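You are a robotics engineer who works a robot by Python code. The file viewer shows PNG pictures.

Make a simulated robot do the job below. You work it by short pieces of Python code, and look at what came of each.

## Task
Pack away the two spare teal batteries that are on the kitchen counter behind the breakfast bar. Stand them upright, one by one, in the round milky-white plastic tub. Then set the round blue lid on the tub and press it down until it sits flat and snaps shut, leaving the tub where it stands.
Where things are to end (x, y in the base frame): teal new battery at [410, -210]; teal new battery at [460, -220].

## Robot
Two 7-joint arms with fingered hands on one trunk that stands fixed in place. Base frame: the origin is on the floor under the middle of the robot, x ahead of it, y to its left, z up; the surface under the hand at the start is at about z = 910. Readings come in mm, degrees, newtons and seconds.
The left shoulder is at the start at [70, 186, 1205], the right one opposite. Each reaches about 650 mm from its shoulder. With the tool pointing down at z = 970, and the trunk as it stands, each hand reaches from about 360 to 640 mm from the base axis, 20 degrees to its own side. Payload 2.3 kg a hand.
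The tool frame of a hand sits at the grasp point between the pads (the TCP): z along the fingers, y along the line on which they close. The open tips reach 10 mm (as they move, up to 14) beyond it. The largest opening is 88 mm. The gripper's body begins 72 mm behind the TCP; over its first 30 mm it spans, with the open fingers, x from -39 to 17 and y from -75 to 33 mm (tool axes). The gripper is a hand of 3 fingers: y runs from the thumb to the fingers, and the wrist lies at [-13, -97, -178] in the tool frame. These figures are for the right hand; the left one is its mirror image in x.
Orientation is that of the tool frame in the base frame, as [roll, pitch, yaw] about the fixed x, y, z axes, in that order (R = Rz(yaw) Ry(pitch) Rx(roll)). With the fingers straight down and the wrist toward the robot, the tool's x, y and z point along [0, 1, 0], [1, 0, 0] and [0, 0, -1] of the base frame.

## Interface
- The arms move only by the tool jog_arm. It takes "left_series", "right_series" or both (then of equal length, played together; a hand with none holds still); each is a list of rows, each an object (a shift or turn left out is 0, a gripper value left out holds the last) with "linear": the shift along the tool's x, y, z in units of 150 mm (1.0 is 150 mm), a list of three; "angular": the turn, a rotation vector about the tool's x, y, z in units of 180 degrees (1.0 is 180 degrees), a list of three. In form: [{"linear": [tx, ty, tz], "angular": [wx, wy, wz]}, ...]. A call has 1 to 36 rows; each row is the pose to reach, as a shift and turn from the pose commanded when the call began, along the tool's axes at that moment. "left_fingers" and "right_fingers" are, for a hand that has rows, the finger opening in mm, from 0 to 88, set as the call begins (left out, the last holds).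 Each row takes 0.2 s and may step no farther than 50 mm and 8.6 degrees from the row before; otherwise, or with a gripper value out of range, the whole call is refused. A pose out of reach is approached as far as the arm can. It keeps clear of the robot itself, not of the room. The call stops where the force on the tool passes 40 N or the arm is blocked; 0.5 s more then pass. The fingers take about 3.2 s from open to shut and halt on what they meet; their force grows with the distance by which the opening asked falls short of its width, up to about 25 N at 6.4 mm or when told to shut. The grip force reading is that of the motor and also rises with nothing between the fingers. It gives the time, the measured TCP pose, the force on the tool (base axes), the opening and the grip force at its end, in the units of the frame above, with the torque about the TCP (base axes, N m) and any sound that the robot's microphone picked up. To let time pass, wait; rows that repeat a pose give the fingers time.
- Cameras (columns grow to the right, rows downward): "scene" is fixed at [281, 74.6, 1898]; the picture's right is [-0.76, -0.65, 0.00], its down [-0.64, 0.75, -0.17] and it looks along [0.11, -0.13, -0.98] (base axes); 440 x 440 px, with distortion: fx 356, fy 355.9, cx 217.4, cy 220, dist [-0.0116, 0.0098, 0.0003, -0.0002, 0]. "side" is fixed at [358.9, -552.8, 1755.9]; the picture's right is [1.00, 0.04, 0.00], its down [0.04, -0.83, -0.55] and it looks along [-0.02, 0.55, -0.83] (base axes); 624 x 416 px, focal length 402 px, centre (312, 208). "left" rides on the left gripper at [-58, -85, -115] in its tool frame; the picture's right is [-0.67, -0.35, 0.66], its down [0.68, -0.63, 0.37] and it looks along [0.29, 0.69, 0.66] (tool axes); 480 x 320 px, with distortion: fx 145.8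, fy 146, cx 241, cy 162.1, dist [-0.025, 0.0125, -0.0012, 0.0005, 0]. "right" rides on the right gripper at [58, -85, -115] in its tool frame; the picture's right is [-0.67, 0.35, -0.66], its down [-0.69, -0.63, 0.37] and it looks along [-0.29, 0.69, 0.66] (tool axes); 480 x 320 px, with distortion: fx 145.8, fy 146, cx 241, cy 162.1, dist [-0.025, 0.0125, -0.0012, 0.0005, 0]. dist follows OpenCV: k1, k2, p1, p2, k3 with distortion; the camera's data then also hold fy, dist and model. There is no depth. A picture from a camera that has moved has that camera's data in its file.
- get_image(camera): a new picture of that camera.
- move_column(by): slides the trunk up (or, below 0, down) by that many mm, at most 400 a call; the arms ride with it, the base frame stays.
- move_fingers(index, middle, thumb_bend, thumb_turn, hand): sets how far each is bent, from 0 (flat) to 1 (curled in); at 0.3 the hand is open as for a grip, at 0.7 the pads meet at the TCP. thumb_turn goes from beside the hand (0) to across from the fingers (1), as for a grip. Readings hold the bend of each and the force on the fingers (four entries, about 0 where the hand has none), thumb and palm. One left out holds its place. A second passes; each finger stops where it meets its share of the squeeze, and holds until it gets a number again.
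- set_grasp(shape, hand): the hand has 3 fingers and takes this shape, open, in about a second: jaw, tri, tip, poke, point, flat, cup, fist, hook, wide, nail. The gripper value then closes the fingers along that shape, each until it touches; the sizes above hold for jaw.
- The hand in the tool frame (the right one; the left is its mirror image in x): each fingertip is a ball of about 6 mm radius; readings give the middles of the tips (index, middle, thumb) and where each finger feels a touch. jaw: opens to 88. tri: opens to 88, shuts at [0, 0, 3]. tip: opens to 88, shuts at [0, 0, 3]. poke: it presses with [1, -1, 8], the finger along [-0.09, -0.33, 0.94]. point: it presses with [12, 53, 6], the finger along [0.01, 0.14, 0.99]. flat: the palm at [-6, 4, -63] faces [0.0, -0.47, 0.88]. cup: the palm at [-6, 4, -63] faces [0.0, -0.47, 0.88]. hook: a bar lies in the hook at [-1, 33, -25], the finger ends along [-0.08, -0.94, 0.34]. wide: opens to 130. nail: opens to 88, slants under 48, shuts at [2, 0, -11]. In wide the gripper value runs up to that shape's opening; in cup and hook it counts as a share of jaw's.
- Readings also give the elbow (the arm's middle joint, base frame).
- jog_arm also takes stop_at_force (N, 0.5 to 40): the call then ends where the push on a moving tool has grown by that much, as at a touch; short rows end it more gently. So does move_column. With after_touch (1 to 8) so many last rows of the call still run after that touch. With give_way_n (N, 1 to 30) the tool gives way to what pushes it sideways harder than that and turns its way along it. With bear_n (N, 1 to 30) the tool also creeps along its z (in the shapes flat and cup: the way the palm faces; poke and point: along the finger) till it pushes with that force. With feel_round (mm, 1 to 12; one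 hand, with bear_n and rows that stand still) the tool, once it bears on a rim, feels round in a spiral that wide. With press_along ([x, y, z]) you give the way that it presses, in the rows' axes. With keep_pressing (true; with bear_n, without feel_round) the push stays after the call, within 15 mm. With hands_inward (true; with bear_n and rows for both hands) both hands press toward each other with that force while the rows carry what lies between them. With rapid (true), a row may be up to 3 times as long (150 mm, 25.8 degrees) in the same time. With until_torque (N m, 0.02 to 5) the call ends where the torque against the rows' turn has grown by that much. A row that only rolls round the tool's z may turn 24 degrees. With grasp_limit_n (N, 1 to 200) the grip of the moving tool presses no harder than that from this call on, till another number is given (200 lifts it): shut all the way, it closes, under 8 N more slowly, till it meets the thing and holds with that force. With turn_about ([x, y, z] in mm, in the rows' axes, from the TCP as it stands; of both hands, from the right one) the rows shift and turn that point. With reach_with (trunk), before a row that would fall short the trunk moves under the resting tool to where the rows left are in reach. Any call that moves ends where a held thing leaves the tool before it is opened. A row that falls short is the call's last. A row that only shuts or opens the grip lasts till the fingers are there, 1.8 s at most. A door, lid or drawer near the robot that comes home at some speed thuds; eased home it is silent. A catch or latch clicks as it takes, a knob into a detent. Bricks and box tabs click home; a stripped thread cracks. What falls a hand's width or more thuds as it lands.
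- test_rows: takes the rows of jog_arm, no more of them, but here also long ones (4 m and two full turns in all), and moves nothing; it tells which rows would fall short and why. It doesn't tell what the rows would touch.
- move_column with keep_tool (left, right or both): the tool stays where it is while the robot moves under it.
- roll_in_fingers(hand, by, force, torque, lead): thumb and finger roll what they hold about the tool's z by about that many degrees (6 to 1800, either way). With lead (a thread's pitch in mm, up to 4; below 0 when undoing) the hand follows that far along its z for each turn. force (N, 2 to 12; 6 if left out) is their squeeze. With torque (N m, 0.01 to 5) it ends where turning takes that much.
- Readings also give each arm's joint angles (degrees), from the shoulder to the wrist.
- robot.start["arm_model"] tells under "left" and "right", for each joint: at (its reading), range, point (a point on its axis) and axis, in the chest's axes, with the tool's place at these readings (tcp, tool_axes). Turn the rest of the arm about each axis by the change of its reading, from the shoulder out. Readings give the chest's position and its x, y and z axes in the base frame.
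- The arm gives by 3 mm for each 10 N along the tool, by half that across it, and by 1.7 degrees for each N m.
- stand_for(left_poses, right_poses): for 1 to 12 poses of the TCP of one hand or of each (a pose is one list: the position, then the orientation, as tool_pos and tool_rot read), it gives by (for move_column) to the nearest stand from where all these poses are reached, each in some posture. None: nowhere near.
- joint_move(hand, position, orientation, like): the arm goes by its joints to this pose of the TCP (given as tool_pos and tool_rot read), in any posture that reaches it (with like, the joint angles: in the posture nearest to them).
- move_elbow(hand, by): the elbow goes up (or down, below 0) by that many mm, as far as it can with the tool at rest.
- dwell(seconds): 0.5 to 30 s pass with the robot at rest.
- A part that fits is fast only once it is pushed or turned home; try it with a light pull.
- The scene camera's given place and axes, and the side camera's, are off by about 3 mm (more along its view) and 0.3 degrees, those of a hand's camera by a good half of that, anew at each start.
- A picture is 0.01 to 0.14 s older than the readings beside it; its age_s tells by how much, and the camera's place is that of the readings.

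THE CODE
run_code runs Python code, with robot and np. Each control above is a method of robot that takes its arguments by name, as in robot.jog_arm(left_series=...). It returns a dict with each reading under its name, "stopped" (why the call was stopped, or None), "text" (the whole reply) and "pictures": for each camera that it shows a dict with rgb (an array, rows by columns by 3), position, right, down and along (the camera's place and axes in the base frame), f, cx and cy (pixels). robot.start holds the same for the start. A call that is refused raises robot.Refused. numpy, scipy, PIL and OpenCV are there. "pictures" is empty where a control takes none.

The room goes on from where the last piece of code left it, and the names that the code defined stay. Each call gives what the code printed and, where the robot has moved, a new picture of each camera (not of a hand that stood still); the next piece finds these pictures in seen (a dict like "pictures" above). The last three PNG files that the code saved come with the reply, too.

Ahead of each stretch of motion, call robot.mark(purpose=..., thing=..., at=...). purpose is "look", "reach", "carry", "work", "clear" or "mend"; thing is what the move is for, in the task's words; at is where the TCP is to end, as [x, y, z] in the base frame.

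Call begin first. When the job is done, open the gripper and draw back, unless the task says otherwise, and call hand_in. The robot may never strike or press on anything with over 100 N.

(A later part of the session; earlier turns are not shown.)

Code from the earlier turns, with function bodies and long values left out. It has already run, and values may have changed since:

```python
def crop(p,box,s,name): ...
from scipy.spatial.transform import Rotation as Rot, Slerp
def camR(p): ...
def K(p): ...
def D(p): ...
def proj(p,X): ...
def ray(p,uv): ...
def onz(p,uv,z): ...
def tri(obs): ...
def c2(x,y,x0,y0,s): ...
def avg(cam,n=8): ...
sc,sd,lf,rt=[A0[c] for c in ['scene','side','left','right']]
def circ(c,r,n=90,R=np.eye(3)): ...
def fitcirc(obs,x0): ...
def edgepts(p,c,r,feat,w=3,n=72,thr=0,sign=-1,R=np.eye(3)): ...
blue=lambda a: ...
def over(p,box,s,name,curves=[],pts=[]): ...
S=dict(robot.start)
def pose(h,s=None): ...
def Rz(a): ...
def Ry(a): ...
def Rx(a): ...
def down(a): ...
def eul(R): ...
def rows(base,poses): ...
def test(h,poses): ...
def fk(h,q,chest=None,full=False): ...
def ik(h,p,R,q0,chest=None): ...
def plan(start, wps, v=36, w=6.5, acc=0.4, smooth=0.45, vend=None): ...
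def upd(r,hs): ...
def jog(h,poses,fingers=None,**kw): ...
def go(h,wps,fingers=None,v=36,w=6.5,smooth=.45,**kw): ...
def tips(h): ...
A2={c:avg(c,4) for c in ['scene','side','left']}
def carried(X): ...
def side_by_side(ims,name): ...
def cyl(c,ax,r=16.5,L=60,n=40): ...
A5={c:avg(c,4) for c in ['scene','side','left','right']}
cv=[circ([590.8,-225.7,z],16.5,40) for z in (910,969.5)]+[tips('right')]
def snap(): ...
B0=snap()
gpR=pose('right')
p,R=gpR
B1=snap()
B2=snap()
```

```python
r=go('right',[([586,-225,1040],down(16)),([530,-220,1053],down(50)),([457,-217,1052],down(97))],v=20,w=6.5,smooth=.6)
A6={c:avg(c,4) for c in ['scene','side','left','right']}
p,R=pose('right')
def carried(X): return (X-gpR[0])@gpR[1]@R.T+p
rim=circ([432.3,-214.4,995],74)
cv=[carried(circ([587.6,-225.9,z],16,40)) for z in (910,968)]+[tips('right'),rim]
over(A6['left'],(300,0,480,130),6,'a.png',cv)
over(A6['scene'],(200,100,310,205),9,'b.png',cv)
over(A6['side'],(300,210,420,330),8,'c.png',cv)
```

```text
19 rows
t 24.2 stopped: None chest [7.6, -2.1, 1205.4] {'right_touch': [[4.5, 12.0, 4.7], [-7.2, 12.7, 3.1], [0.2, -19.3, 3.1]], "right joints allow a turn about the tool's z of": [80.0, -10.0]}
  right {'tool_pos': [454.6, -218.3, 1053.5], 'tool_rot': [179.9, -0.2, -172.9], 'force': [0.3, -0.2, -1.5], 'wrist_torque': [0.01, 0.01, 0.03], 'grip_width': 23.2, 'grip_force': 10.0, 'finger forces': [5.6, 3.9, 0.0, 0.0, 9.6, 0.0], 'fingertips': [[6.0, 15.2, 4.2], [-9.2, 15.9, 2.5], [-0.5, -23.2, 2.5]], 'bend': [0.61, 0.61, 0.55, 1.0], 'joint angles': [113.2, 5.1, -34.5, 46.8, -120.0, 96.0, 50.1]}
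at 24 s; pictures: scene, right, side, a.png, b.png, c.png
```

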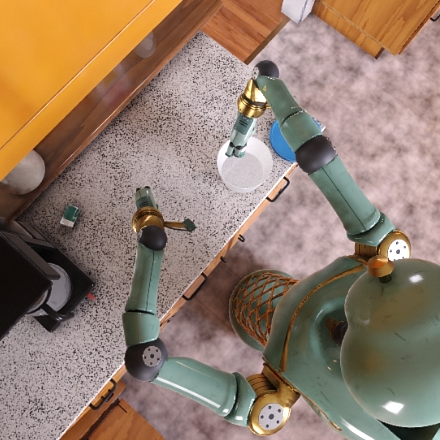

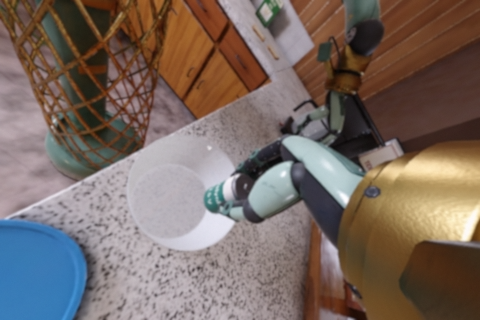

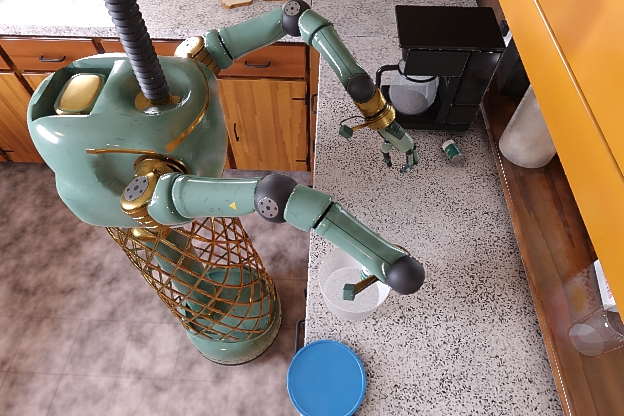

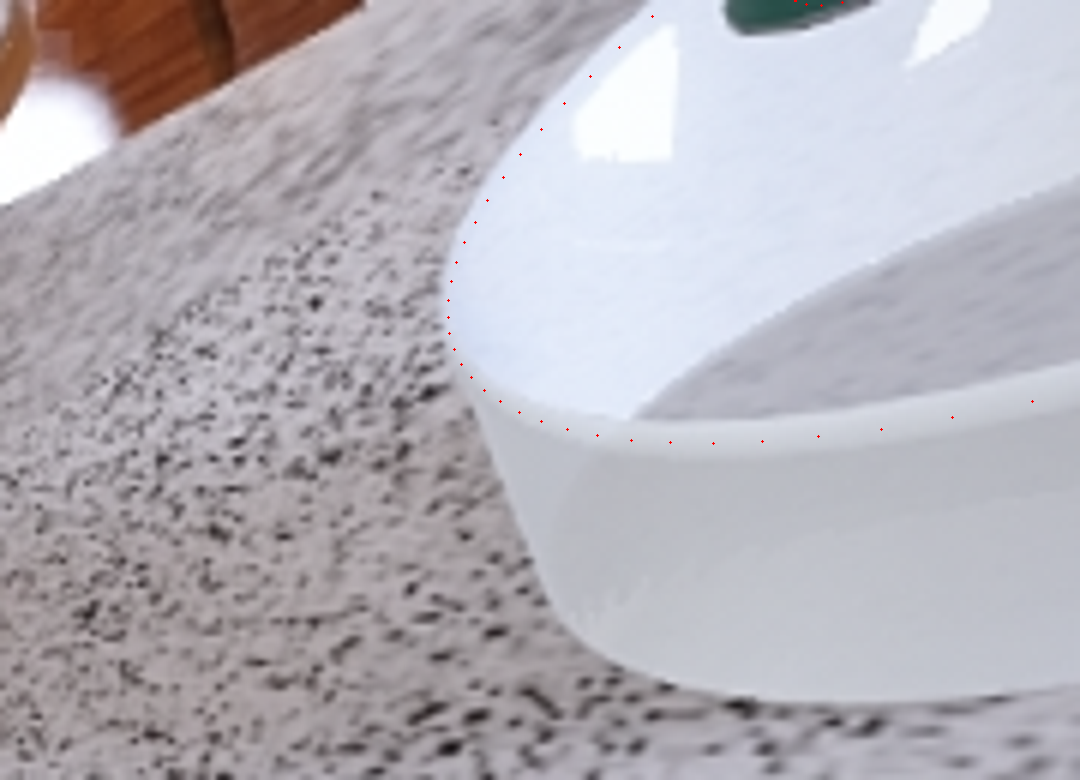

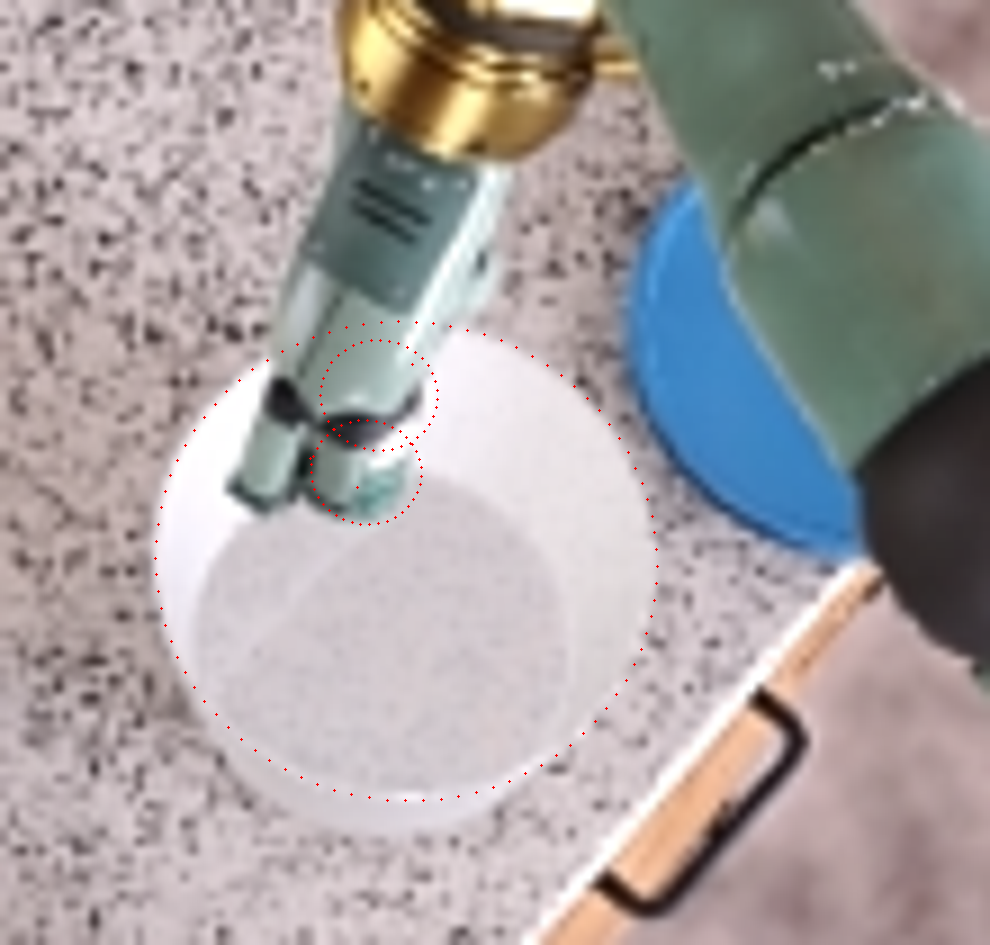

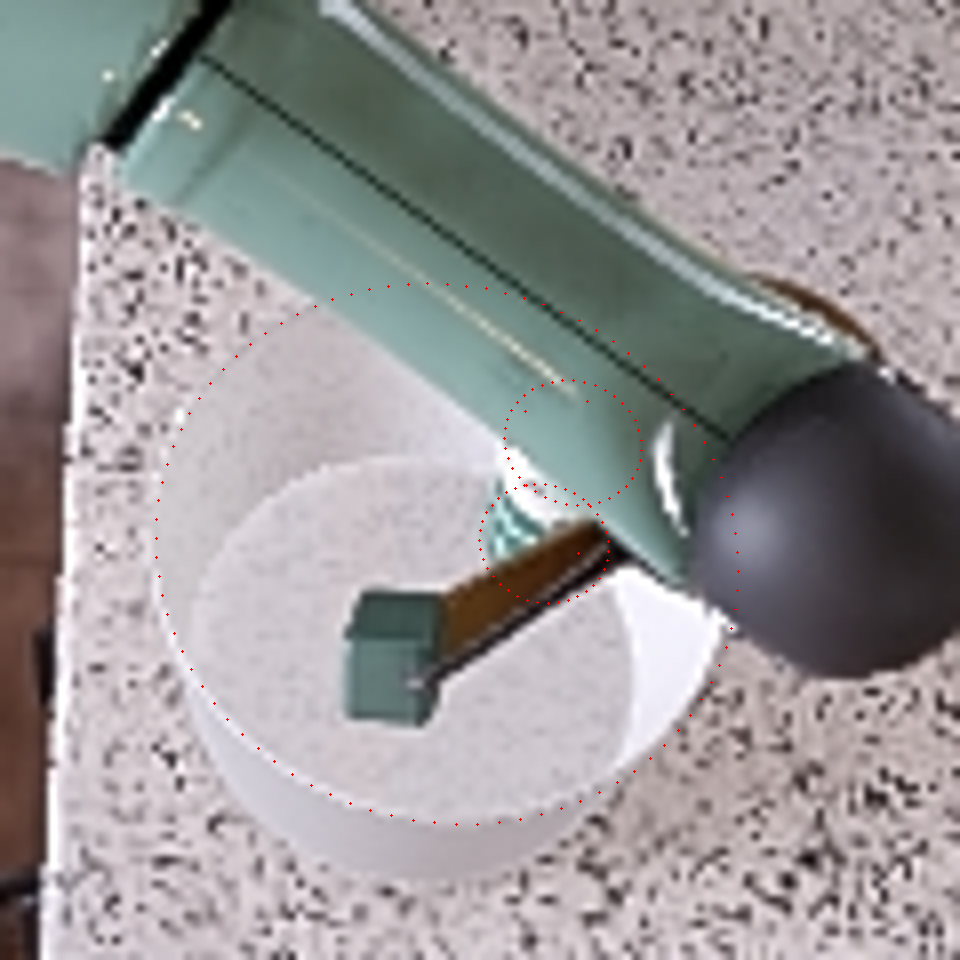

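```python
p,R=pose('right')
for px in [(227,490),(262,515),(350,520)]:
    X=onz(A6['scene'],c2(*px,200,100,9),p[2]+25); print(X,R.T@(X-p),np.linalg.norm(X[:2]-[431.5,-213.5]))
# thumb outline in the tool's x=0 plane from the left camera
def onplane(pc,uv,p0,n):
    d=ray(pc,uv); return pc['position']+d*((p0-pc['position'])@n)/(d@n)
for px in [(495,225),(490,300),(488,370),(470,430),(440,140),(400,95)]:
    X=onplane(B0['left'],c2(*px,275,10,7),gpR[0],gpR[1][:,0]); print(gpR[1].T@(X-gpR[0]))
side_by_side([over(b['right'],(190,150,270,230),7,None) for b in (B2,A6)],'a.png')
over(A6['right'],(0,120,270,320),4,'b.png',[rim,circ([432.3,-214.4,912],61),circ([380.5,-397.5,910],77),circ([380.5,-397.5,920],77)])
```

```text
[ 467.23 -171.13 1078.5 ] [-18.28  45.29 -24.98] 55.42079465775487
[ 455.53 -171.84 1078.5 ] [ -6.57  46.03 -24.94] 48.087872219289004
[ 436.65 -186.09 1078.5 ] [ 13.91  34.22 -24.89] 27.888544615554867
[  0.   -40.55 -40.38]
[  0.   -36.23 -23.96]
[  0.   -32.15  -6.45]
[  0.   -24.92   8.68]
[  0.   -35.32 -62.97]
[ -0.   -31.01 -75.27]
at 24 s; pictures: a.png, b.png
```

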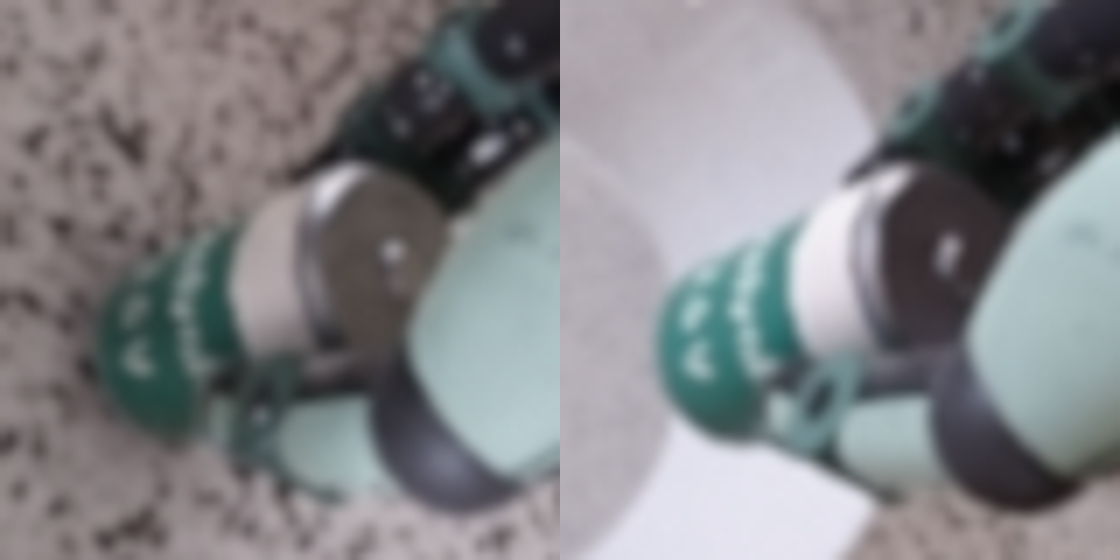

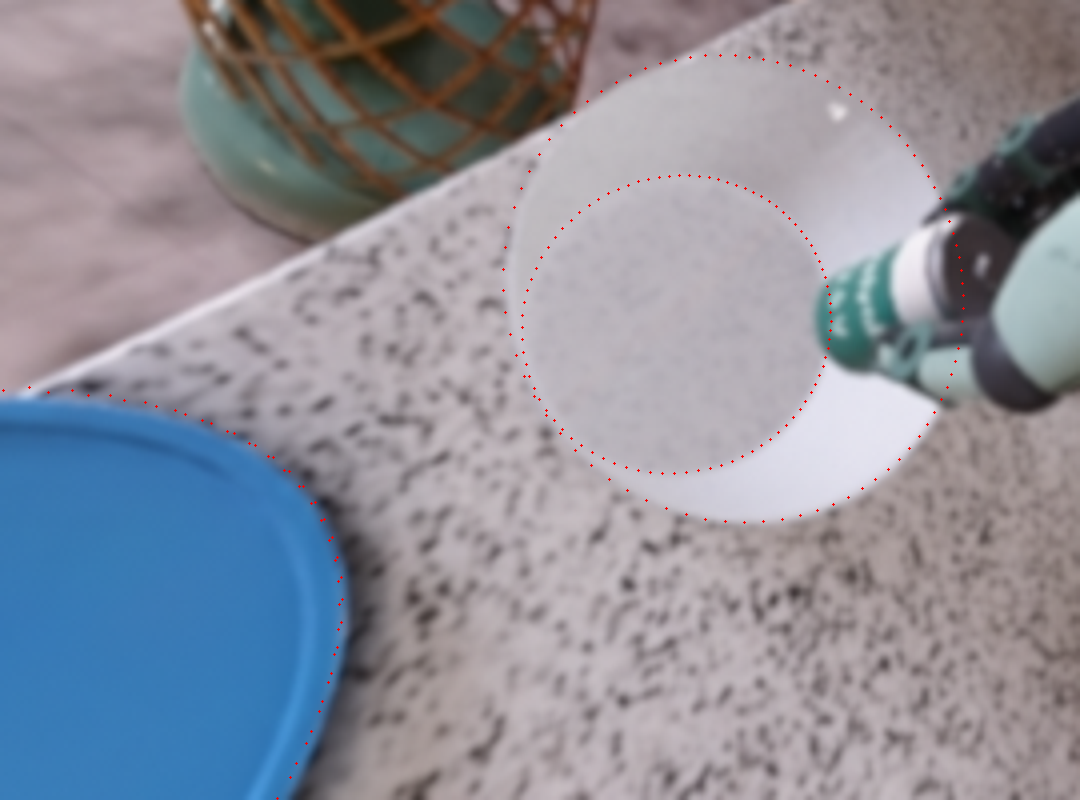

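```python
r=go('right',[([458.5,-216.5,961],down(97))],v=24)
p,R=pose('right')
r=jog('right',[([458.5,-216.5,z],down(97)) for z in np.arange(p[2]-2,948,-1.5)],stop_at_force=2.5)
```

```text
6 rows
t 25.9 stopped: None chest [7.6, -2.1, 1205.4] {'right_touch': [[4.1, 12.4, 3.8], [-6.5, 12.2, 3.4], [1.8, -20.0, 2.9]], "right joints allow a turn about the tool's z of": [110.0, 0.0]}
  right {'tool_pos': [460.6, -216.2, 958.5], 'tool_rot': [-179.7, -0.1, -172.9], 'force': [-0.4, 1.3, -0.5], 'wrist_torque': [-0.01, -0.02, 0.02], 'grip_width': 23.7, 'grip_force': 9.6, 'finger forces': [6.4, 3.8, 0.0, 0.1, 9.9, 0.0], 'fingertips': [[5.0, 15.4, 2.7], [-9.2, 15.9, 2.5], [0.5, -23.5, 2.6]], 'bend': [0.61, 0.61, 0.55, 1.0], 'joint angles': [97.1, 7.3, -32.2, 38.1, -116.0, 88.0, 47.5]}
t 27.2 stopped: stopped in row 4 (right hand): the force on the tool changed by as much as was asked; the commanded pose now lies on the row's line, as far along as the tool got chest [7.3, -2.0, 1205.4] {'right_touch': [[3.1, 11.8, 2.8], [-6.6, 12.7, 2.6], [1.4, -19.6, 3.0]], "right joints allow a turn about the tool's z of": [110.0, 0.0], 'stopped in row 4 (right hand)': "the force on the tool changed by as much as was asked; the commanded pose now lies on the row's line, as far along as the tool got"}
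  right {'tool_pos': [458.0, -218.4, 954.8], 'tool_rot': [-180.0, 0.2, -172.9], 'force': [0.8, -0.3, 0.0], 'wrist_torque': [0.02, 0.05, -0.02], 'grip_width': 24.1, 'grip_force': 10.7, 'finger forces': [6.1, 4.3, 0.1, 0.0, 10.4, 0.0], 'fingertips': [[5.0, 15.4, 2.7], [-10.5, 15.3, 3.3], [0.5, -23.5, 2.6]], 'bend': [0.62, 0.62, 0.55, 1.0], 'joint angles': [97.5, 7.1, -32.0, 40.7, -115.7, 87.1, 45.4]}
at 27 s; pictures: scene, right, side
```

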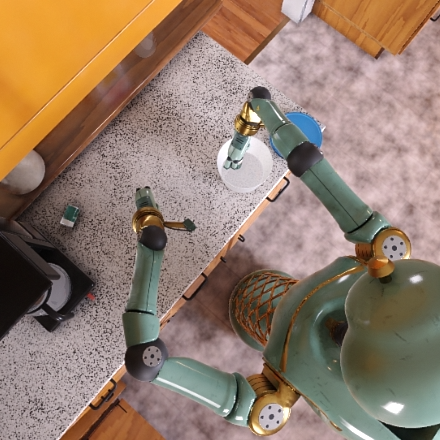

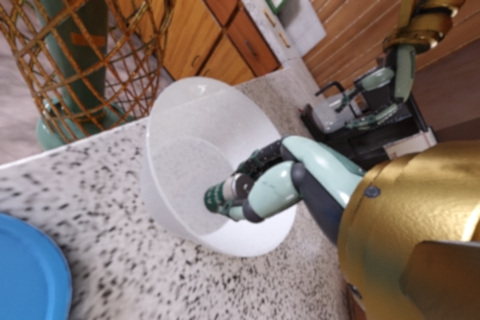

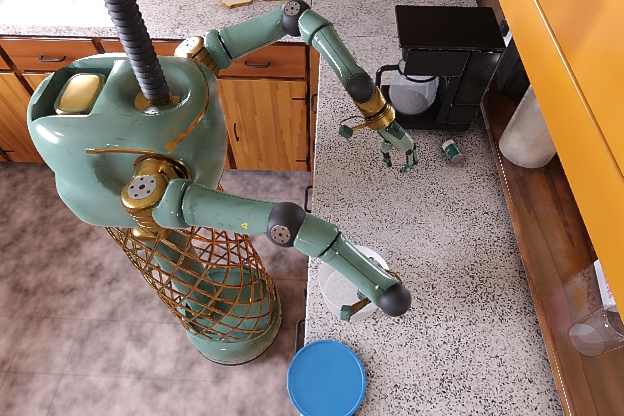

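```python
A7=avg('right',4)
robot.mark(purpose='clear',thing='teal battery (right one)',at=[458,-220,1040])
p,R=pose('right')
r=jog('right',[(p,R)],fingers=46)
r=go('right',[(p+[0,-2,25],R),(p+[0,-2,85],R)],v=24)
A8={c:avg(c,4) for c in ['scene','side','left','right']}
cv=[circ([458,-222,z],16,40) for z in (913,971)]+[tips('right'),rim]
over(A8['right'],(110,120,270,270),6,'a.png',cv)
```

```text
t 28.5 stopped: None chest [7.2, -1.9, 1205.4] {'left_mean force': [0.01, -0.14, -0.19], 'right_mean force': [-0.2, -0.12, -0.04], "right joints allow a turn about the tool's z of": [110.0, 0.0]}
  right {'tool_pos': [457.9, -218.3, 955.0], 'tool_rot': [-180.0, 0.2, -172.9], 'force': [0.5, 0.3, 0.1], 'wrist_torque': [-0.04, 0.0, 0.04], 'grip_width': 44.6, 'grip_force': 0.2, 'finger forces': [0.0, 0.0, 0.0, 0.0, 0.0, 0.1], 'fingertips': [[5.6, 28.1, 4.7], [-9.8, 29.4, 3.1], [1.2, -30.3, 2.6]], 'bend': [0.49, 0.5, 0.5, 1.0], 'joint angles': [97.6, 7.1, -32.0, 40.7, -115.7, 87.1, 45.4]}
6 rows
t 30.3 stopped: None chest [7.1, -1.8, 1205.4] {"right joints allow a turn about the tool's z of": [80.0, -10.0]}
  right {'tool_pos': [457.6, -219.0, 1041.4], 'tool_rot': [-180.0, 0.2, -172.9], 'force': [-0.1, -0.5, -0.8], 'wrist_torque': [0.0, 0.0, -0.01], 'grip_width': 44.6, 'grip_force': 0.1, 'finger forces': [0.1, 0.1, 0.0, 0.1, 0.0, 0.1], 'fingertips': [[5.6, 28.1, 4.7], [-9.8, 29.4, 3.1], [1.2, -30.3, 2.6]], 'bend': [0.49, 0.5, 0.5, 1.0], 'joint angles': [110.9, 5.1, -35.8, 45.6, -117.8, 95.5, 49.3]}
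at 30 s; pictures: scene, right, side, a.png
```

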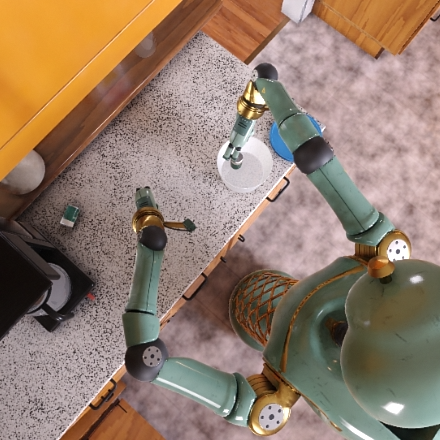

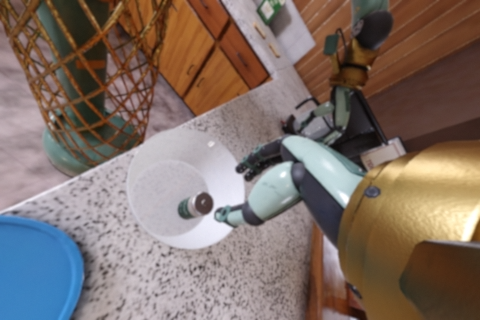

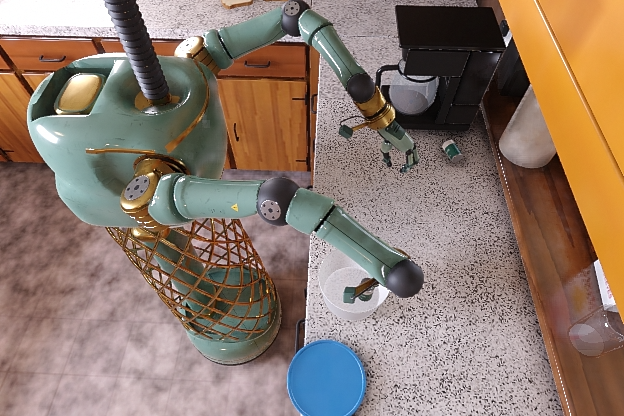

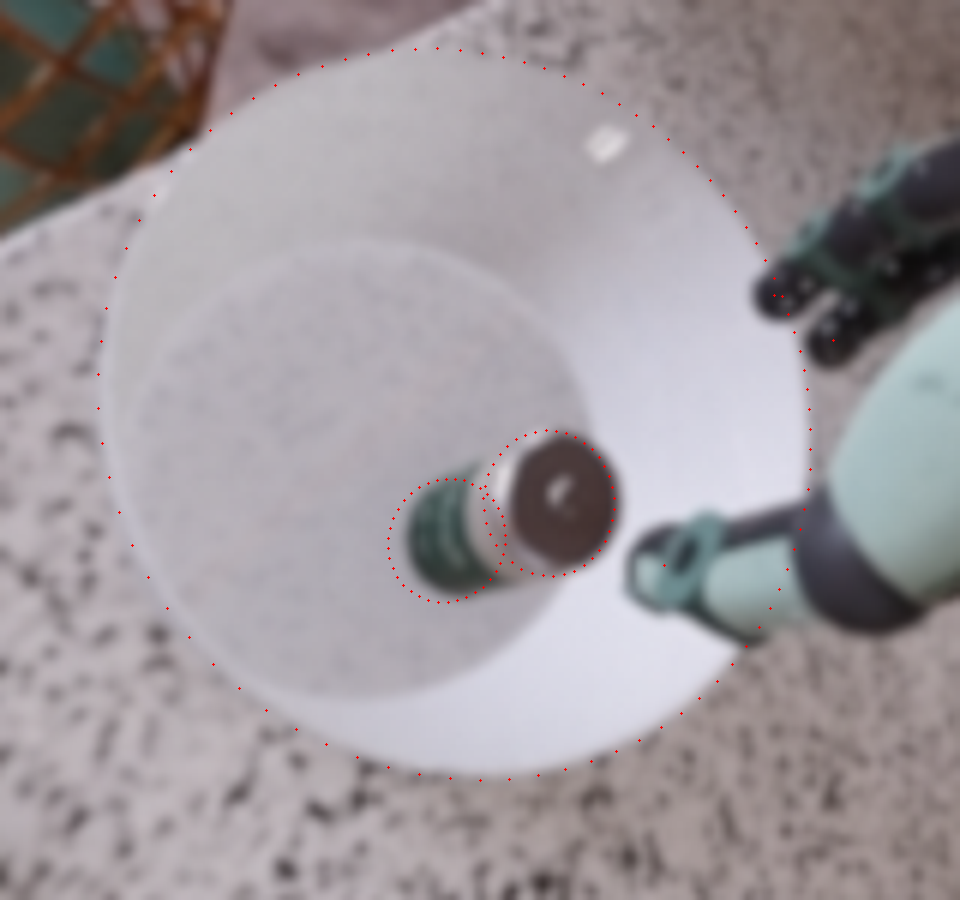

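```python
def chain(h,poses,chest,q0=None,steps=6):
    q=np.array(S[h+'_joint angles']) if q0 is None else q0
    prev=None
    for name,p,R in poses:
        p=np.array(p,float); emax=0
        seq=[(p,R)] if prev is None else [(prev[0]+(p-prev[0])*s,Slerp([0,1],Rot.from_matrix([prev[1],R]))(s).as_matrix()) for s in np.linspace(0,1,steps+1)[1:]]
        for a,b in seq:
            q,e=ik(h,a,b,q,chest); emax=max(e,emax)
        pts=fk(h,q,chest,True)[2]
        print(f'{name:10s}',q.round(),'err',round(e,1),round(emax,1),'elbow',pts[3].round(),'wrist',pts[5].round())
        prev=(p,R)
    return q
Rr=down(0)@Rx(-25)
for a in (0,-20,-40):
  chain('left',[('now',*pose('left')),('rake',np.array([742,208,947])-Rr@[2,89,-16],Rr),('up',[600,160,1000],down(15)@Rx(-15)),('pick',[612,162,928],down(21)@Ry(-45)),('lift',[600,150,980],down(21)@Ry(-45)),('stand',[510,30,944],down(a)@Ry(45))],1045)
chain('right',[('park',[470,-190,1050],down(45)),('pick',[510,30,951],down(35)),('over',[410,-208,1053],down(80)),('in',[410,-208,955],down(80))],1045)
```

```text
now        [ 122.   13.   79.   56.  104.   64. -160.] err 0.0 0.0 elbow [ 267.  217. 1160.] wrist [ 428.   93. 1222.]
rake       [  91.   18.   69.   30.   83.   21. -151.] err 0.0 0.0 elbow [ 295.  235. 1041.] wrist [ 505.  219. 1015.]
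up         [ 116.   18.   66.   58.   75.   60. -119.] err 0.0 0.0 elbow [ 276.  238. 1133.] wrist [ 462.  136. 1147.]
pick       [  93.   37.   84.   57.   98.   32. -125.] err 0.0 0.0 elbow [ 267.  304. 1052.] wrist [ 473.  253. 1045.]
lift       [ 102.   38.   82.   64.   95.   38. -117.] err 0.0 0.0 elbow [ 261.  309. 1080.] wrist [ 461.  241. 1097.]
stand      [  96.  -22.   90.   34.   39.   99. -146.] err 3.4 3.4 elbow [ 273.   79. 1065.] wrist [ 410.  -83. 1079.]
now        [ 122.   13.   79.   56.  104.   64. -160.] err 0.0 0.0 elbow [ 267.  217. 1160.] wrist [ 428.   93. 1222.]
rake       [  91.   18.   69.   30.   83.   21. -151.] err 0.0 0.0 elbow [ 295.  235. 1041.] wrist [ 505.  219. 1015.]
up         [ 116.   18.   66.   58.   75.   60. -119.] err 0.0 0.0 elbow [ 276.  238. 1133.] wrist [ 462.  136. 1147.]
pick       [  93.   37.   84.   57.   98.   32. -125.] err 0.0 0.0 elbow [ 267.  304. 1052.] wrist [ 473.  253. 1045.]
lift       [ 102.   38.   82.   64.   95.   38. -117.] err 0.0 0.0 elbow [ 261.  309. 1080.] wrist [ 461.  241. 1097.]
stand      [ 115.   -8.   62.   70.   69.   79. -135.] err 0.0 0.0 elbow [ 277.  133. 1130.] wrist [ 379.  -47. 1079.]
now        [ 122.   13.   79.   56.  104.   64. -160.] err 0.0 0.0 elbow [ 267.  217. 1160.] wrist [ 428.   93. 1222.]
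rake       [  91.   18.   69.   30.   83.   21. -151.] err 0.0 0.0 elbow [ 295.  235. 1041.] wrist [ 505.  219. 1015.]
up         [ 116.   18.   66.   58.   75.   60. -119.] err 0.0 0.0 elbow [ 276.  238. 1133.] wrist [ 462.  136. 1147.]
pick       [  93.   37.   84.   57.   98.   32. -125.] err 0.0 0.0 elbow [ 267.  304. 1052.] wrist [ 473.  253. 1045.]
lift       [ 102.   38.   82.   64.   95.   38. -117.] err 0.0 0.0 elbow [ 261.  309. 1080.] wrist [ 461.  241. 1097.]
stand      [ 120.    4.   60.   90.   61.   64. -138.] err 0.0 0.0 elbow [ 275.  184. 1150.] wrist [ 361.    3. 1079.]
park       [ 139.  -12.  -48.   66. -107.   85.   98.] err 0.0 0.0 elbow [ 231. -156. 1206.] wrist [ 410. -268. 1228.]
pick       [ 133.  -22.    5.   59. -150.   38.  150.] err 0.0 0.0 elbow [ 240.  -98. 1173.] wrist [ 438.  -36. 1129.]
over       [ 150.   22.    3.   62. -163.   87.   90.] err 0.0 0.0 elbow [ 197. -269. 1218.] wrist [ 406. -306. 1231.]
in         [ 146.   25.    1.   80. -163.   67.   79.] err 0.0 0.0 elbow [ 206. -284. 1202.] wrist [ 406. -306. 1133.]
at 30 s; pictures: none, as the robot has not moved
```

```python
robot.mark(purpose='clear',thing='teal battery (right one)',at=[470,-190,1055])
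r=go('right',[([470,-190,1055],down(45))],fingers=58,w=7.5)
robot.mark(purpose='mend',thing='fallen teal battery',at=[665,205,925])
r=upd(robot.move_column(by=-160,keep_tool='both'),['left','right'])
r=upd(robot.set_grasp(shape='flat',hand='left'),['left'])
print(S['left_elbow'],S['right_elbow'])
```

```text
10 rows
t 33.3 stopped: None chest [6.8, -1.4, 1205.6] {"right joints allow a turn about the tool's z of": [10.0, -50.0]}
  right {'tool_pos': [466.7, -189.6, 1054.4], 'tool_rot': [-179.9, -0.1, 134.9], 'force': [0.3, -0.1, 0.4], 'wrist_torque': [0.0, 0.01, 0.0], 'grip_width': 58.8, 'grip_force': 0.1, 'finger forces': [0.0, 0.1, 0.0, 0.1, 0.1, 0.0], 'fingertips': [[5.0, 34.3, 4.4], [-8.6, 34.3, 3.3], [0.4, -34.7, 3.0]], 'bend': [0.44, 0.44, 0.43, 0.99], 'joint angles': [130.6, -11.9, -35.0, 91.4, -95.8, 62.3, 69.1]}
t 36.2 stopped: None chest [6.0, -1.3, 1045.6] {}
  left {'tool_pos': [523.7, 34.1, 1052.5], 'tool_rot': [175.2, 0.0, 65.1], 'force': [-0.9, -0.5, 1.0], 'wrist_torque': [0.01, -0.01, -0.03], 'grip_width': 20.3, 'grip_force': 0.0, 'finger forces': [0.0, 0.0, 0.0, 0.0, 0.0, 0.1], 'fingertips': [[-5.8, 15.0, 3.5], [9.3, 16.0, 2.9], [-0.3, -17.3, 2.8]], 'bend': [0.62, 0.61, 0.61, 1.0], 'joint angles': [123.6, 14.7, 76.1, 60.1, 105.6, 62.7, -158.3]}
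  right {'tool_pos': [466.3, -189.7, 1054.6], 'tool_rot': [180.0, -0.1, 134.9], 'force': [1.3, -0.7, -0.4], 'wrist_torque': [0.0, 0.0, -0.03], 'grip_width': 58.8, 'grip_force': 0.0, 'finger forces': [0.0, 0.0, 0.0, 0.1, 0.0, 0.0], 'fingertips': [[5.0, 34.3, 4.4], [-8.6, 34.3, 3.3], [0.4, -34.7, 3.0]], 'bend': [0.44, 0.44, 0.43, 0.99], 'joint angles': [143.2, -11.5, -44.8, 69.1, -110.8, 83.4, 97.6]}
t 37.1 stopped: None chest [6.0, -1.4, 1045.7] {}
  left {'tool_pos': [523.6, 34.0, 1052.1], 'tool_rot': [175.2, 0.0, 65.1], 'force': [-0.2, 0.4, -0.2], 'wrist_torque': [0.02, 0.0, -0.02], 'grip_width': 0.0, 'grip_force': 0.0, 'finger forces': [0.0, 0.0, 0.0, 0.0, 0.0, 0.0], 'fingertips': [[-9.6, 79.1, -17.6], [9.3, 83.7, -10.1], [-38.8, 43.9, -36.5]], 'bend': [0.01, 0.05, 0.34, 0.18], 'joint angles': [123.6, 14.7, 76.0, 60.3, 105.6, 62.6, -158.2]}
[262.5, 224.1, 1164.7] [216.4, -157.4, 1217.0]
at 37 s; pictures: scene, right, left, side
```

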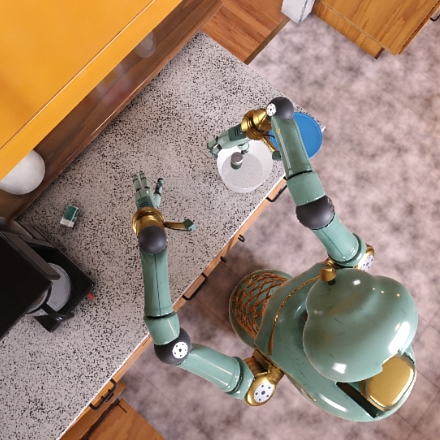

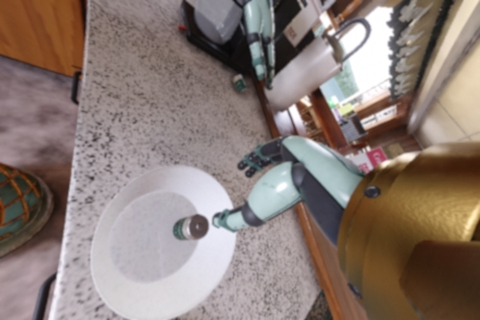

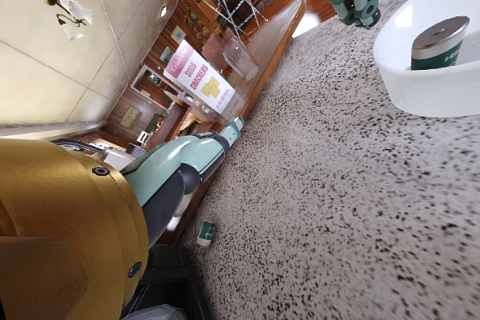

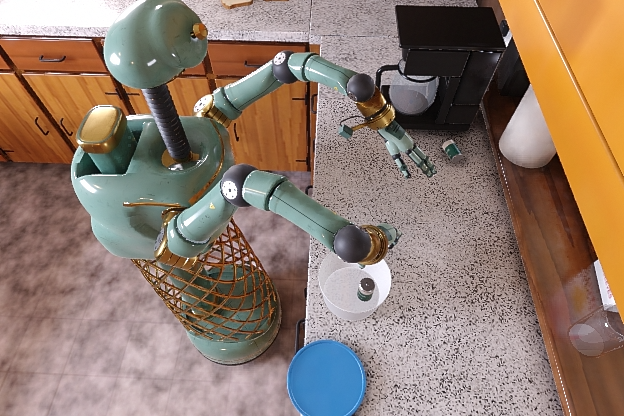

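```python
Rr=down(1)@Rx(-28)
mid=np.array([9.3,83.7,-10.1])
for x in (740,744,748):
    print(x,test('left',[(np.array([720,200,1000])-Rr@mid,Rr),(np.array([x,206,968])-Rr@mid,Rr),(np.array([x,206,942])-Rr@mid,Rr)]))
r=go('left',[(np.array([728,198,990])-Rr@mid,Rr),(np.array([741,206,966])-Rr@mid,Rr)],v=28)
print(tips('left'),S['left_elbow'])
A9={c:avg(c,4) for c in ['scene','side','left','right']}
cv=cyl([710,200,926],[-.36,.93,0],16,58)+[tips('left')]
side_by_side([over(A9['side'],(400,110,490,190),7,None,cv),over(A9['scene'],(40,180,130,260),7,None,cv)],'a.png')
over(A9['left'],(170,90,290,190),8,'b.png',cv)
over(A9['right'],(160,30,280,120),8,'c.png',cv)
```

```text
740 every row is in reach
left fingertips at the last pose, as now bent (base frame): [[733.0, 188.0, 946.0], [740.0, 207.0, 941.0], [694.0, 158.0, 946.0]]
744 every row is in reach
left fingertips at the last pose, as now bent (base frame): [[737.0, 187.0, 946.0], [744.0, 207.0, 941.0], [698.0, 158.0, 946.0]]
748 every row is in reach
left fingertips at the last pose, as now bent (base frame): [[741.0, 187.0, 946.0], [748.0, 207.0, 941.0], [702.0, 158.0, 946.0]]
12 rows
t 40.0 stopped: None chest [6.7, 0.1, 1045.8] {"left joints allow a turn about the tool's z of": [0.0, -30.0]}
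  left {'tool_pos': [674.1, 196.5, 916.8], 'tool_rot': [151.9, -0.1, 90.8], 'force': [-0.3, 0.4, 0.3], 'wrist_torque': [-0.02, 0.01, 0.02], 'grip_width': 0.0, 'grip_force': 0.1, 'finger forces': [0.0, 0.0, 0.0, 0.1, 0.0, 0.0], 'fingertips': [[-8.7, 78.7, -19.7], [9.6, 88.5, -15.9], [-34.4, 46.7, -40.2]], 'bend': [0.0, 0.0, 0.7, 0.0], 'joint angles': [98.2, 19.5, 57.5, 40.4, 68.7, 19.5, -125.3]}
[[734.36 188.55 971.23]
 [744.54 206.99 972.53]
 [696.84 162.31 974.2 ]] [292.3, 244.9, 1066.9]
at 40 s; pictures: scene, left, side, a.png, b.png, c.png
```

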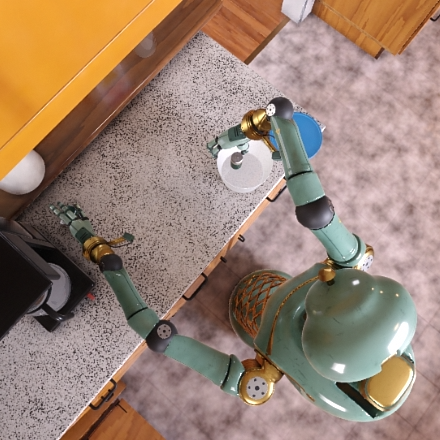

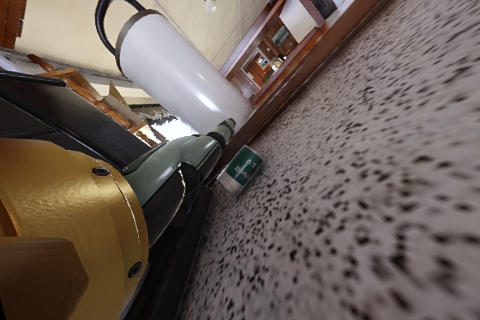

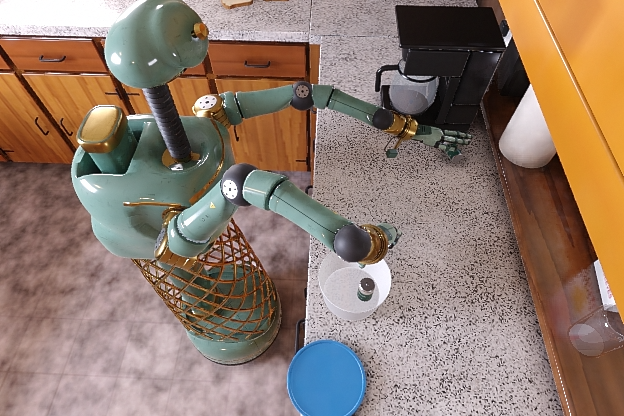

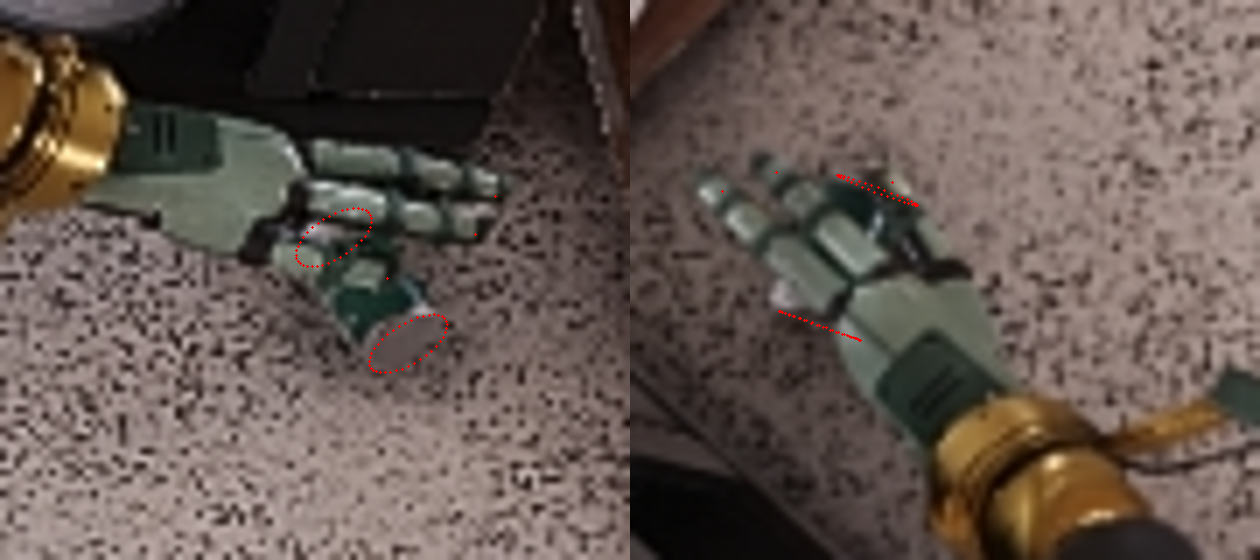

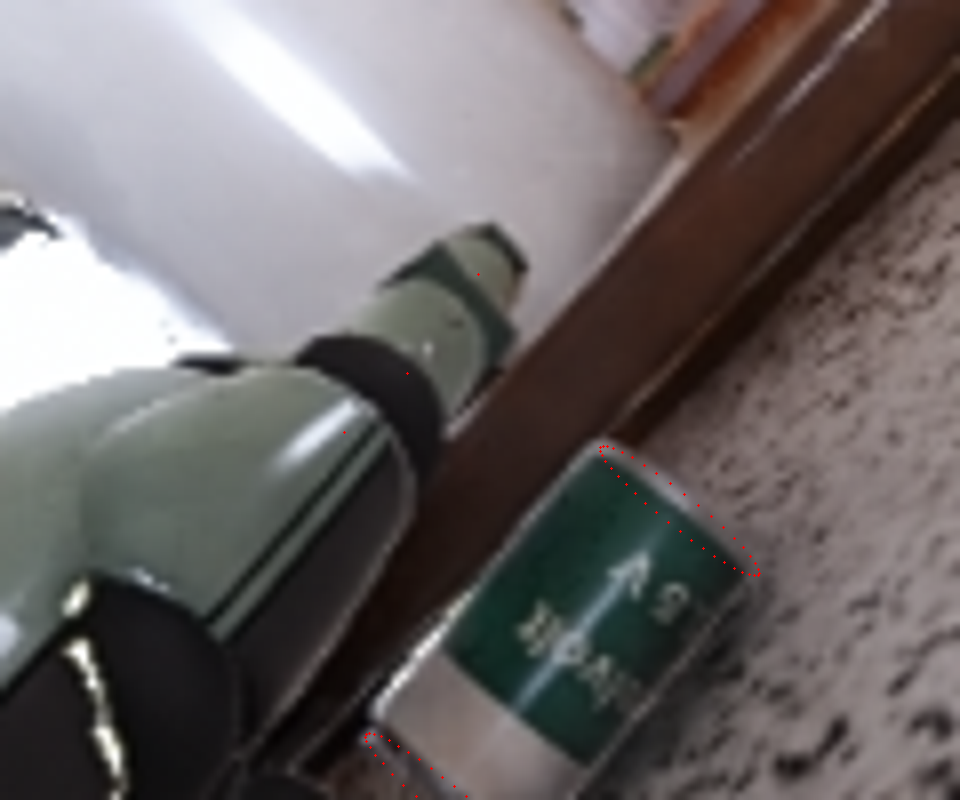

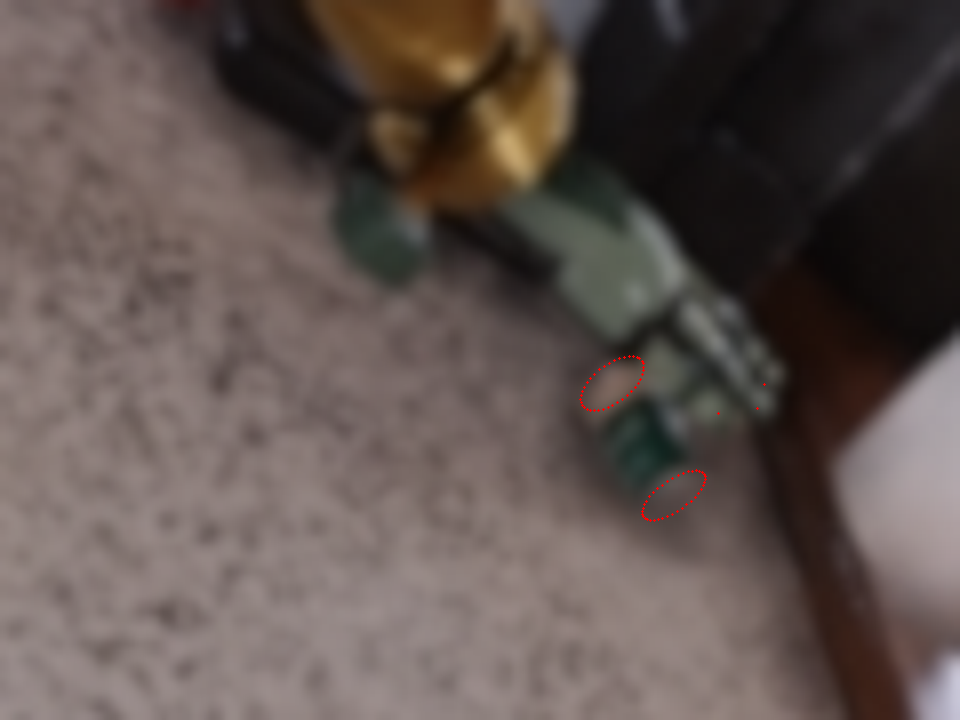

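```python
mid=np.array([9.6,88.5,-15.9])
r=go('left',[(np.array([749,215,957])-Rr@mid,Rr)],v=14)
print(tips('left'))
r=jog('left',[(np.array([749,215,z])-Rr@mid,Rr) for z in np.arange(955.5,941,-1.2)],stop_at_force=1.8)
print(tips('left'))
```

```text
4 rows
t 41.3 stopped: None chest [6.8, 0.1, 1045.8] {"left joints allow a turn about the tool's z of": [0.0, 0.0]}
  left {'tool_pos': [680.8, 205.9, 901.8], 'tool_rot': [152.0, 0.0, 91.1], 'force': [0.0, -0.6, 0.2], 'wrist_torque': [-0.01, -0.04, 0.01], 'grip_width': 0.0, 'grip_force': 0.0, 'finger forces': [0.1, 0.1, 0.0, 0.0, 0.1, 0.0], 'fingertips': [[-10.2, 80.0, -19.0], [9.6, 88.5, -15.9], [-34.4, 46.7, -40.2]], 'bend': [0.0, 0.0, 0.7, 0.0], 'joint angles': [93.1, 16.5, 60.4, 30.2, 79.3, 17.1, -139.1]}
[[742.7  196.89 956.13]
 [751.28 216.86 957.39]
 [703.82 171.94 959.22]]
t 44.2 stopped: stopped in row 12 (left hand): the force on the tool changed by as much as was asked; the commanded pose now lies on the row's line, as far along as the tool got chest [6.5, 0.1, 1045.8] {'left_touch': [[-9.7, 62.4, -25.9], None, None], "left joints allow a turn about the tool's z of": [0.0, 0.0], 'stopped in row 12 (left hand)': "the force on the tool changed by as much as was asked; the commanded pose now lies on the row's line, as far along as the tool got"}
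  left {'tool_pos': [677.7, 204.2, 890.0], 'tool_rot': [151.9, 0.0, 91.3], 'force': [-0.2, 0.0, 0.8], 'wrist_torque': [-0.02, -0.05, 0.01], 'grip_width': 0.0, 'grip_force': 0.0, 'finger forces': [1.1, 0.1, 0.0, 0.0, 0.1, 0.0], 'fingertips': [[-9.8, 79.5, -19.7], [9.6, 88.5, -15.9], [-34.4, 46.7, -40.2]], 'bend': [0.0, 0.0, 0.7, 0.0], 'joint angles': [92.9, 16.9, 57.3, 32.9, 71.8, 15.7, -128.6]}
[[738.76 195.78 944.82]
 [748.04 215.4  945.71]
 [700.74 170.31 947.46]]
at 44 s; pictures: scene, left, side
```

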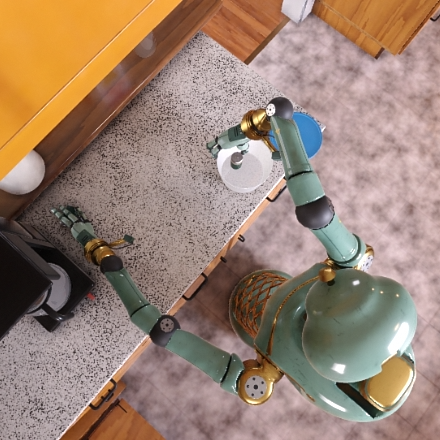

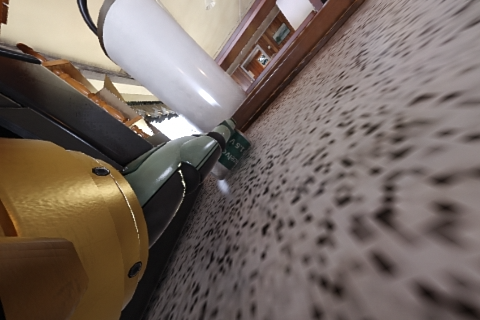

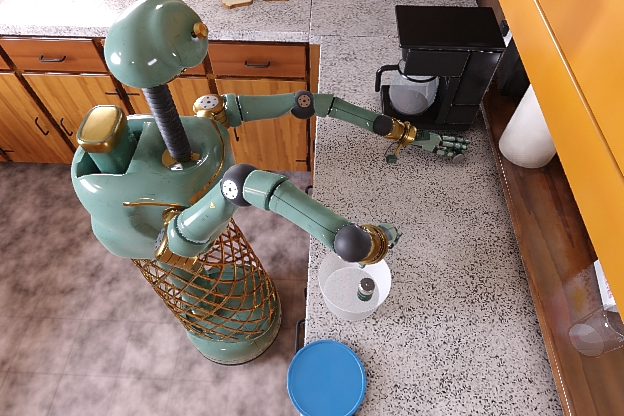

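```python
p,R=pose('left')
ct=np.array([-9.7,62.4,-25.9]); C=p+R@ct; print(C)
u=np.array([-.93,-.36,0])
ps=[]
for s in [0,2,5,9,13,17,21,25,29,33,37,41,45,48]:
    Rk=down(1.3)@Rx(-28+5*min(1,s/13))
    ps.append((C+u*s-Rk@ct,Rk))
r=jog('left',ps,bear_n=2.5,press_along=(R.T@[0,0,-1]).tolist())
def touches(h):
    p,R=pose(h); return [None if t is None else p+R@np.array(t) for t in r.get(h+'_touch',[])]
print(tips('left'),touches('left'))
A10={c:avg(c,2) for c in ['scene','side','left','right']}
cv=cyl([710,200,926],[-.36,.93,0],16,58)+[tips('left')]
side_by_side([over(A10['side'],(400,110,490,190),7,None,cv),over(A10['scene'],(40,180,130,260),7,None,cv)],'a.png')
over(A10['left'],(170,100,290,200),8,'b.png',cv)
```

```text
[720.75 195.47 942.24]
t 47.5 stopped: None chest [3.9, -0.3, 1047.5] {'left_touch': [[-9.9, 80.2, -16.7], None, None], "left joints allow a turn about the tool's z of": [10.0, -60.0]}
  left {'tool_pos': [624.6, 184.5, 894.9], 'tool_rot': [156.3, -0.1, 91.0], 'force': [-0.5, 0.0, 4.5], 'wrist_torque': [-0.03, -0.39, -0.01], 'grip_width': 80.6, 'grip_force': 0.0, 'finger forces': [4.4, 0.0, 0.1, 0.1, 0.0, 0.0], 'fingertips': [[-9.8, 79.5, -19.7], [9.1, 90.6, -18.3], [-34.4, 46.7, -40.2]], 'bend': [0.01, 0.0, 0.7, 0.0], 'joint angles': [103.6, 29.0, 55.9, 67.4, 46.9, 30.4, -100.7]}
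[[689.64 175.75 944.88]
 [700.03 194.83 948.09]
 [651.8  150.47 950.42]] [array([691.49, 175.68, 942.41]), None, None]
at 48 s; pictures: scene, left, side, a.png, b.png
```

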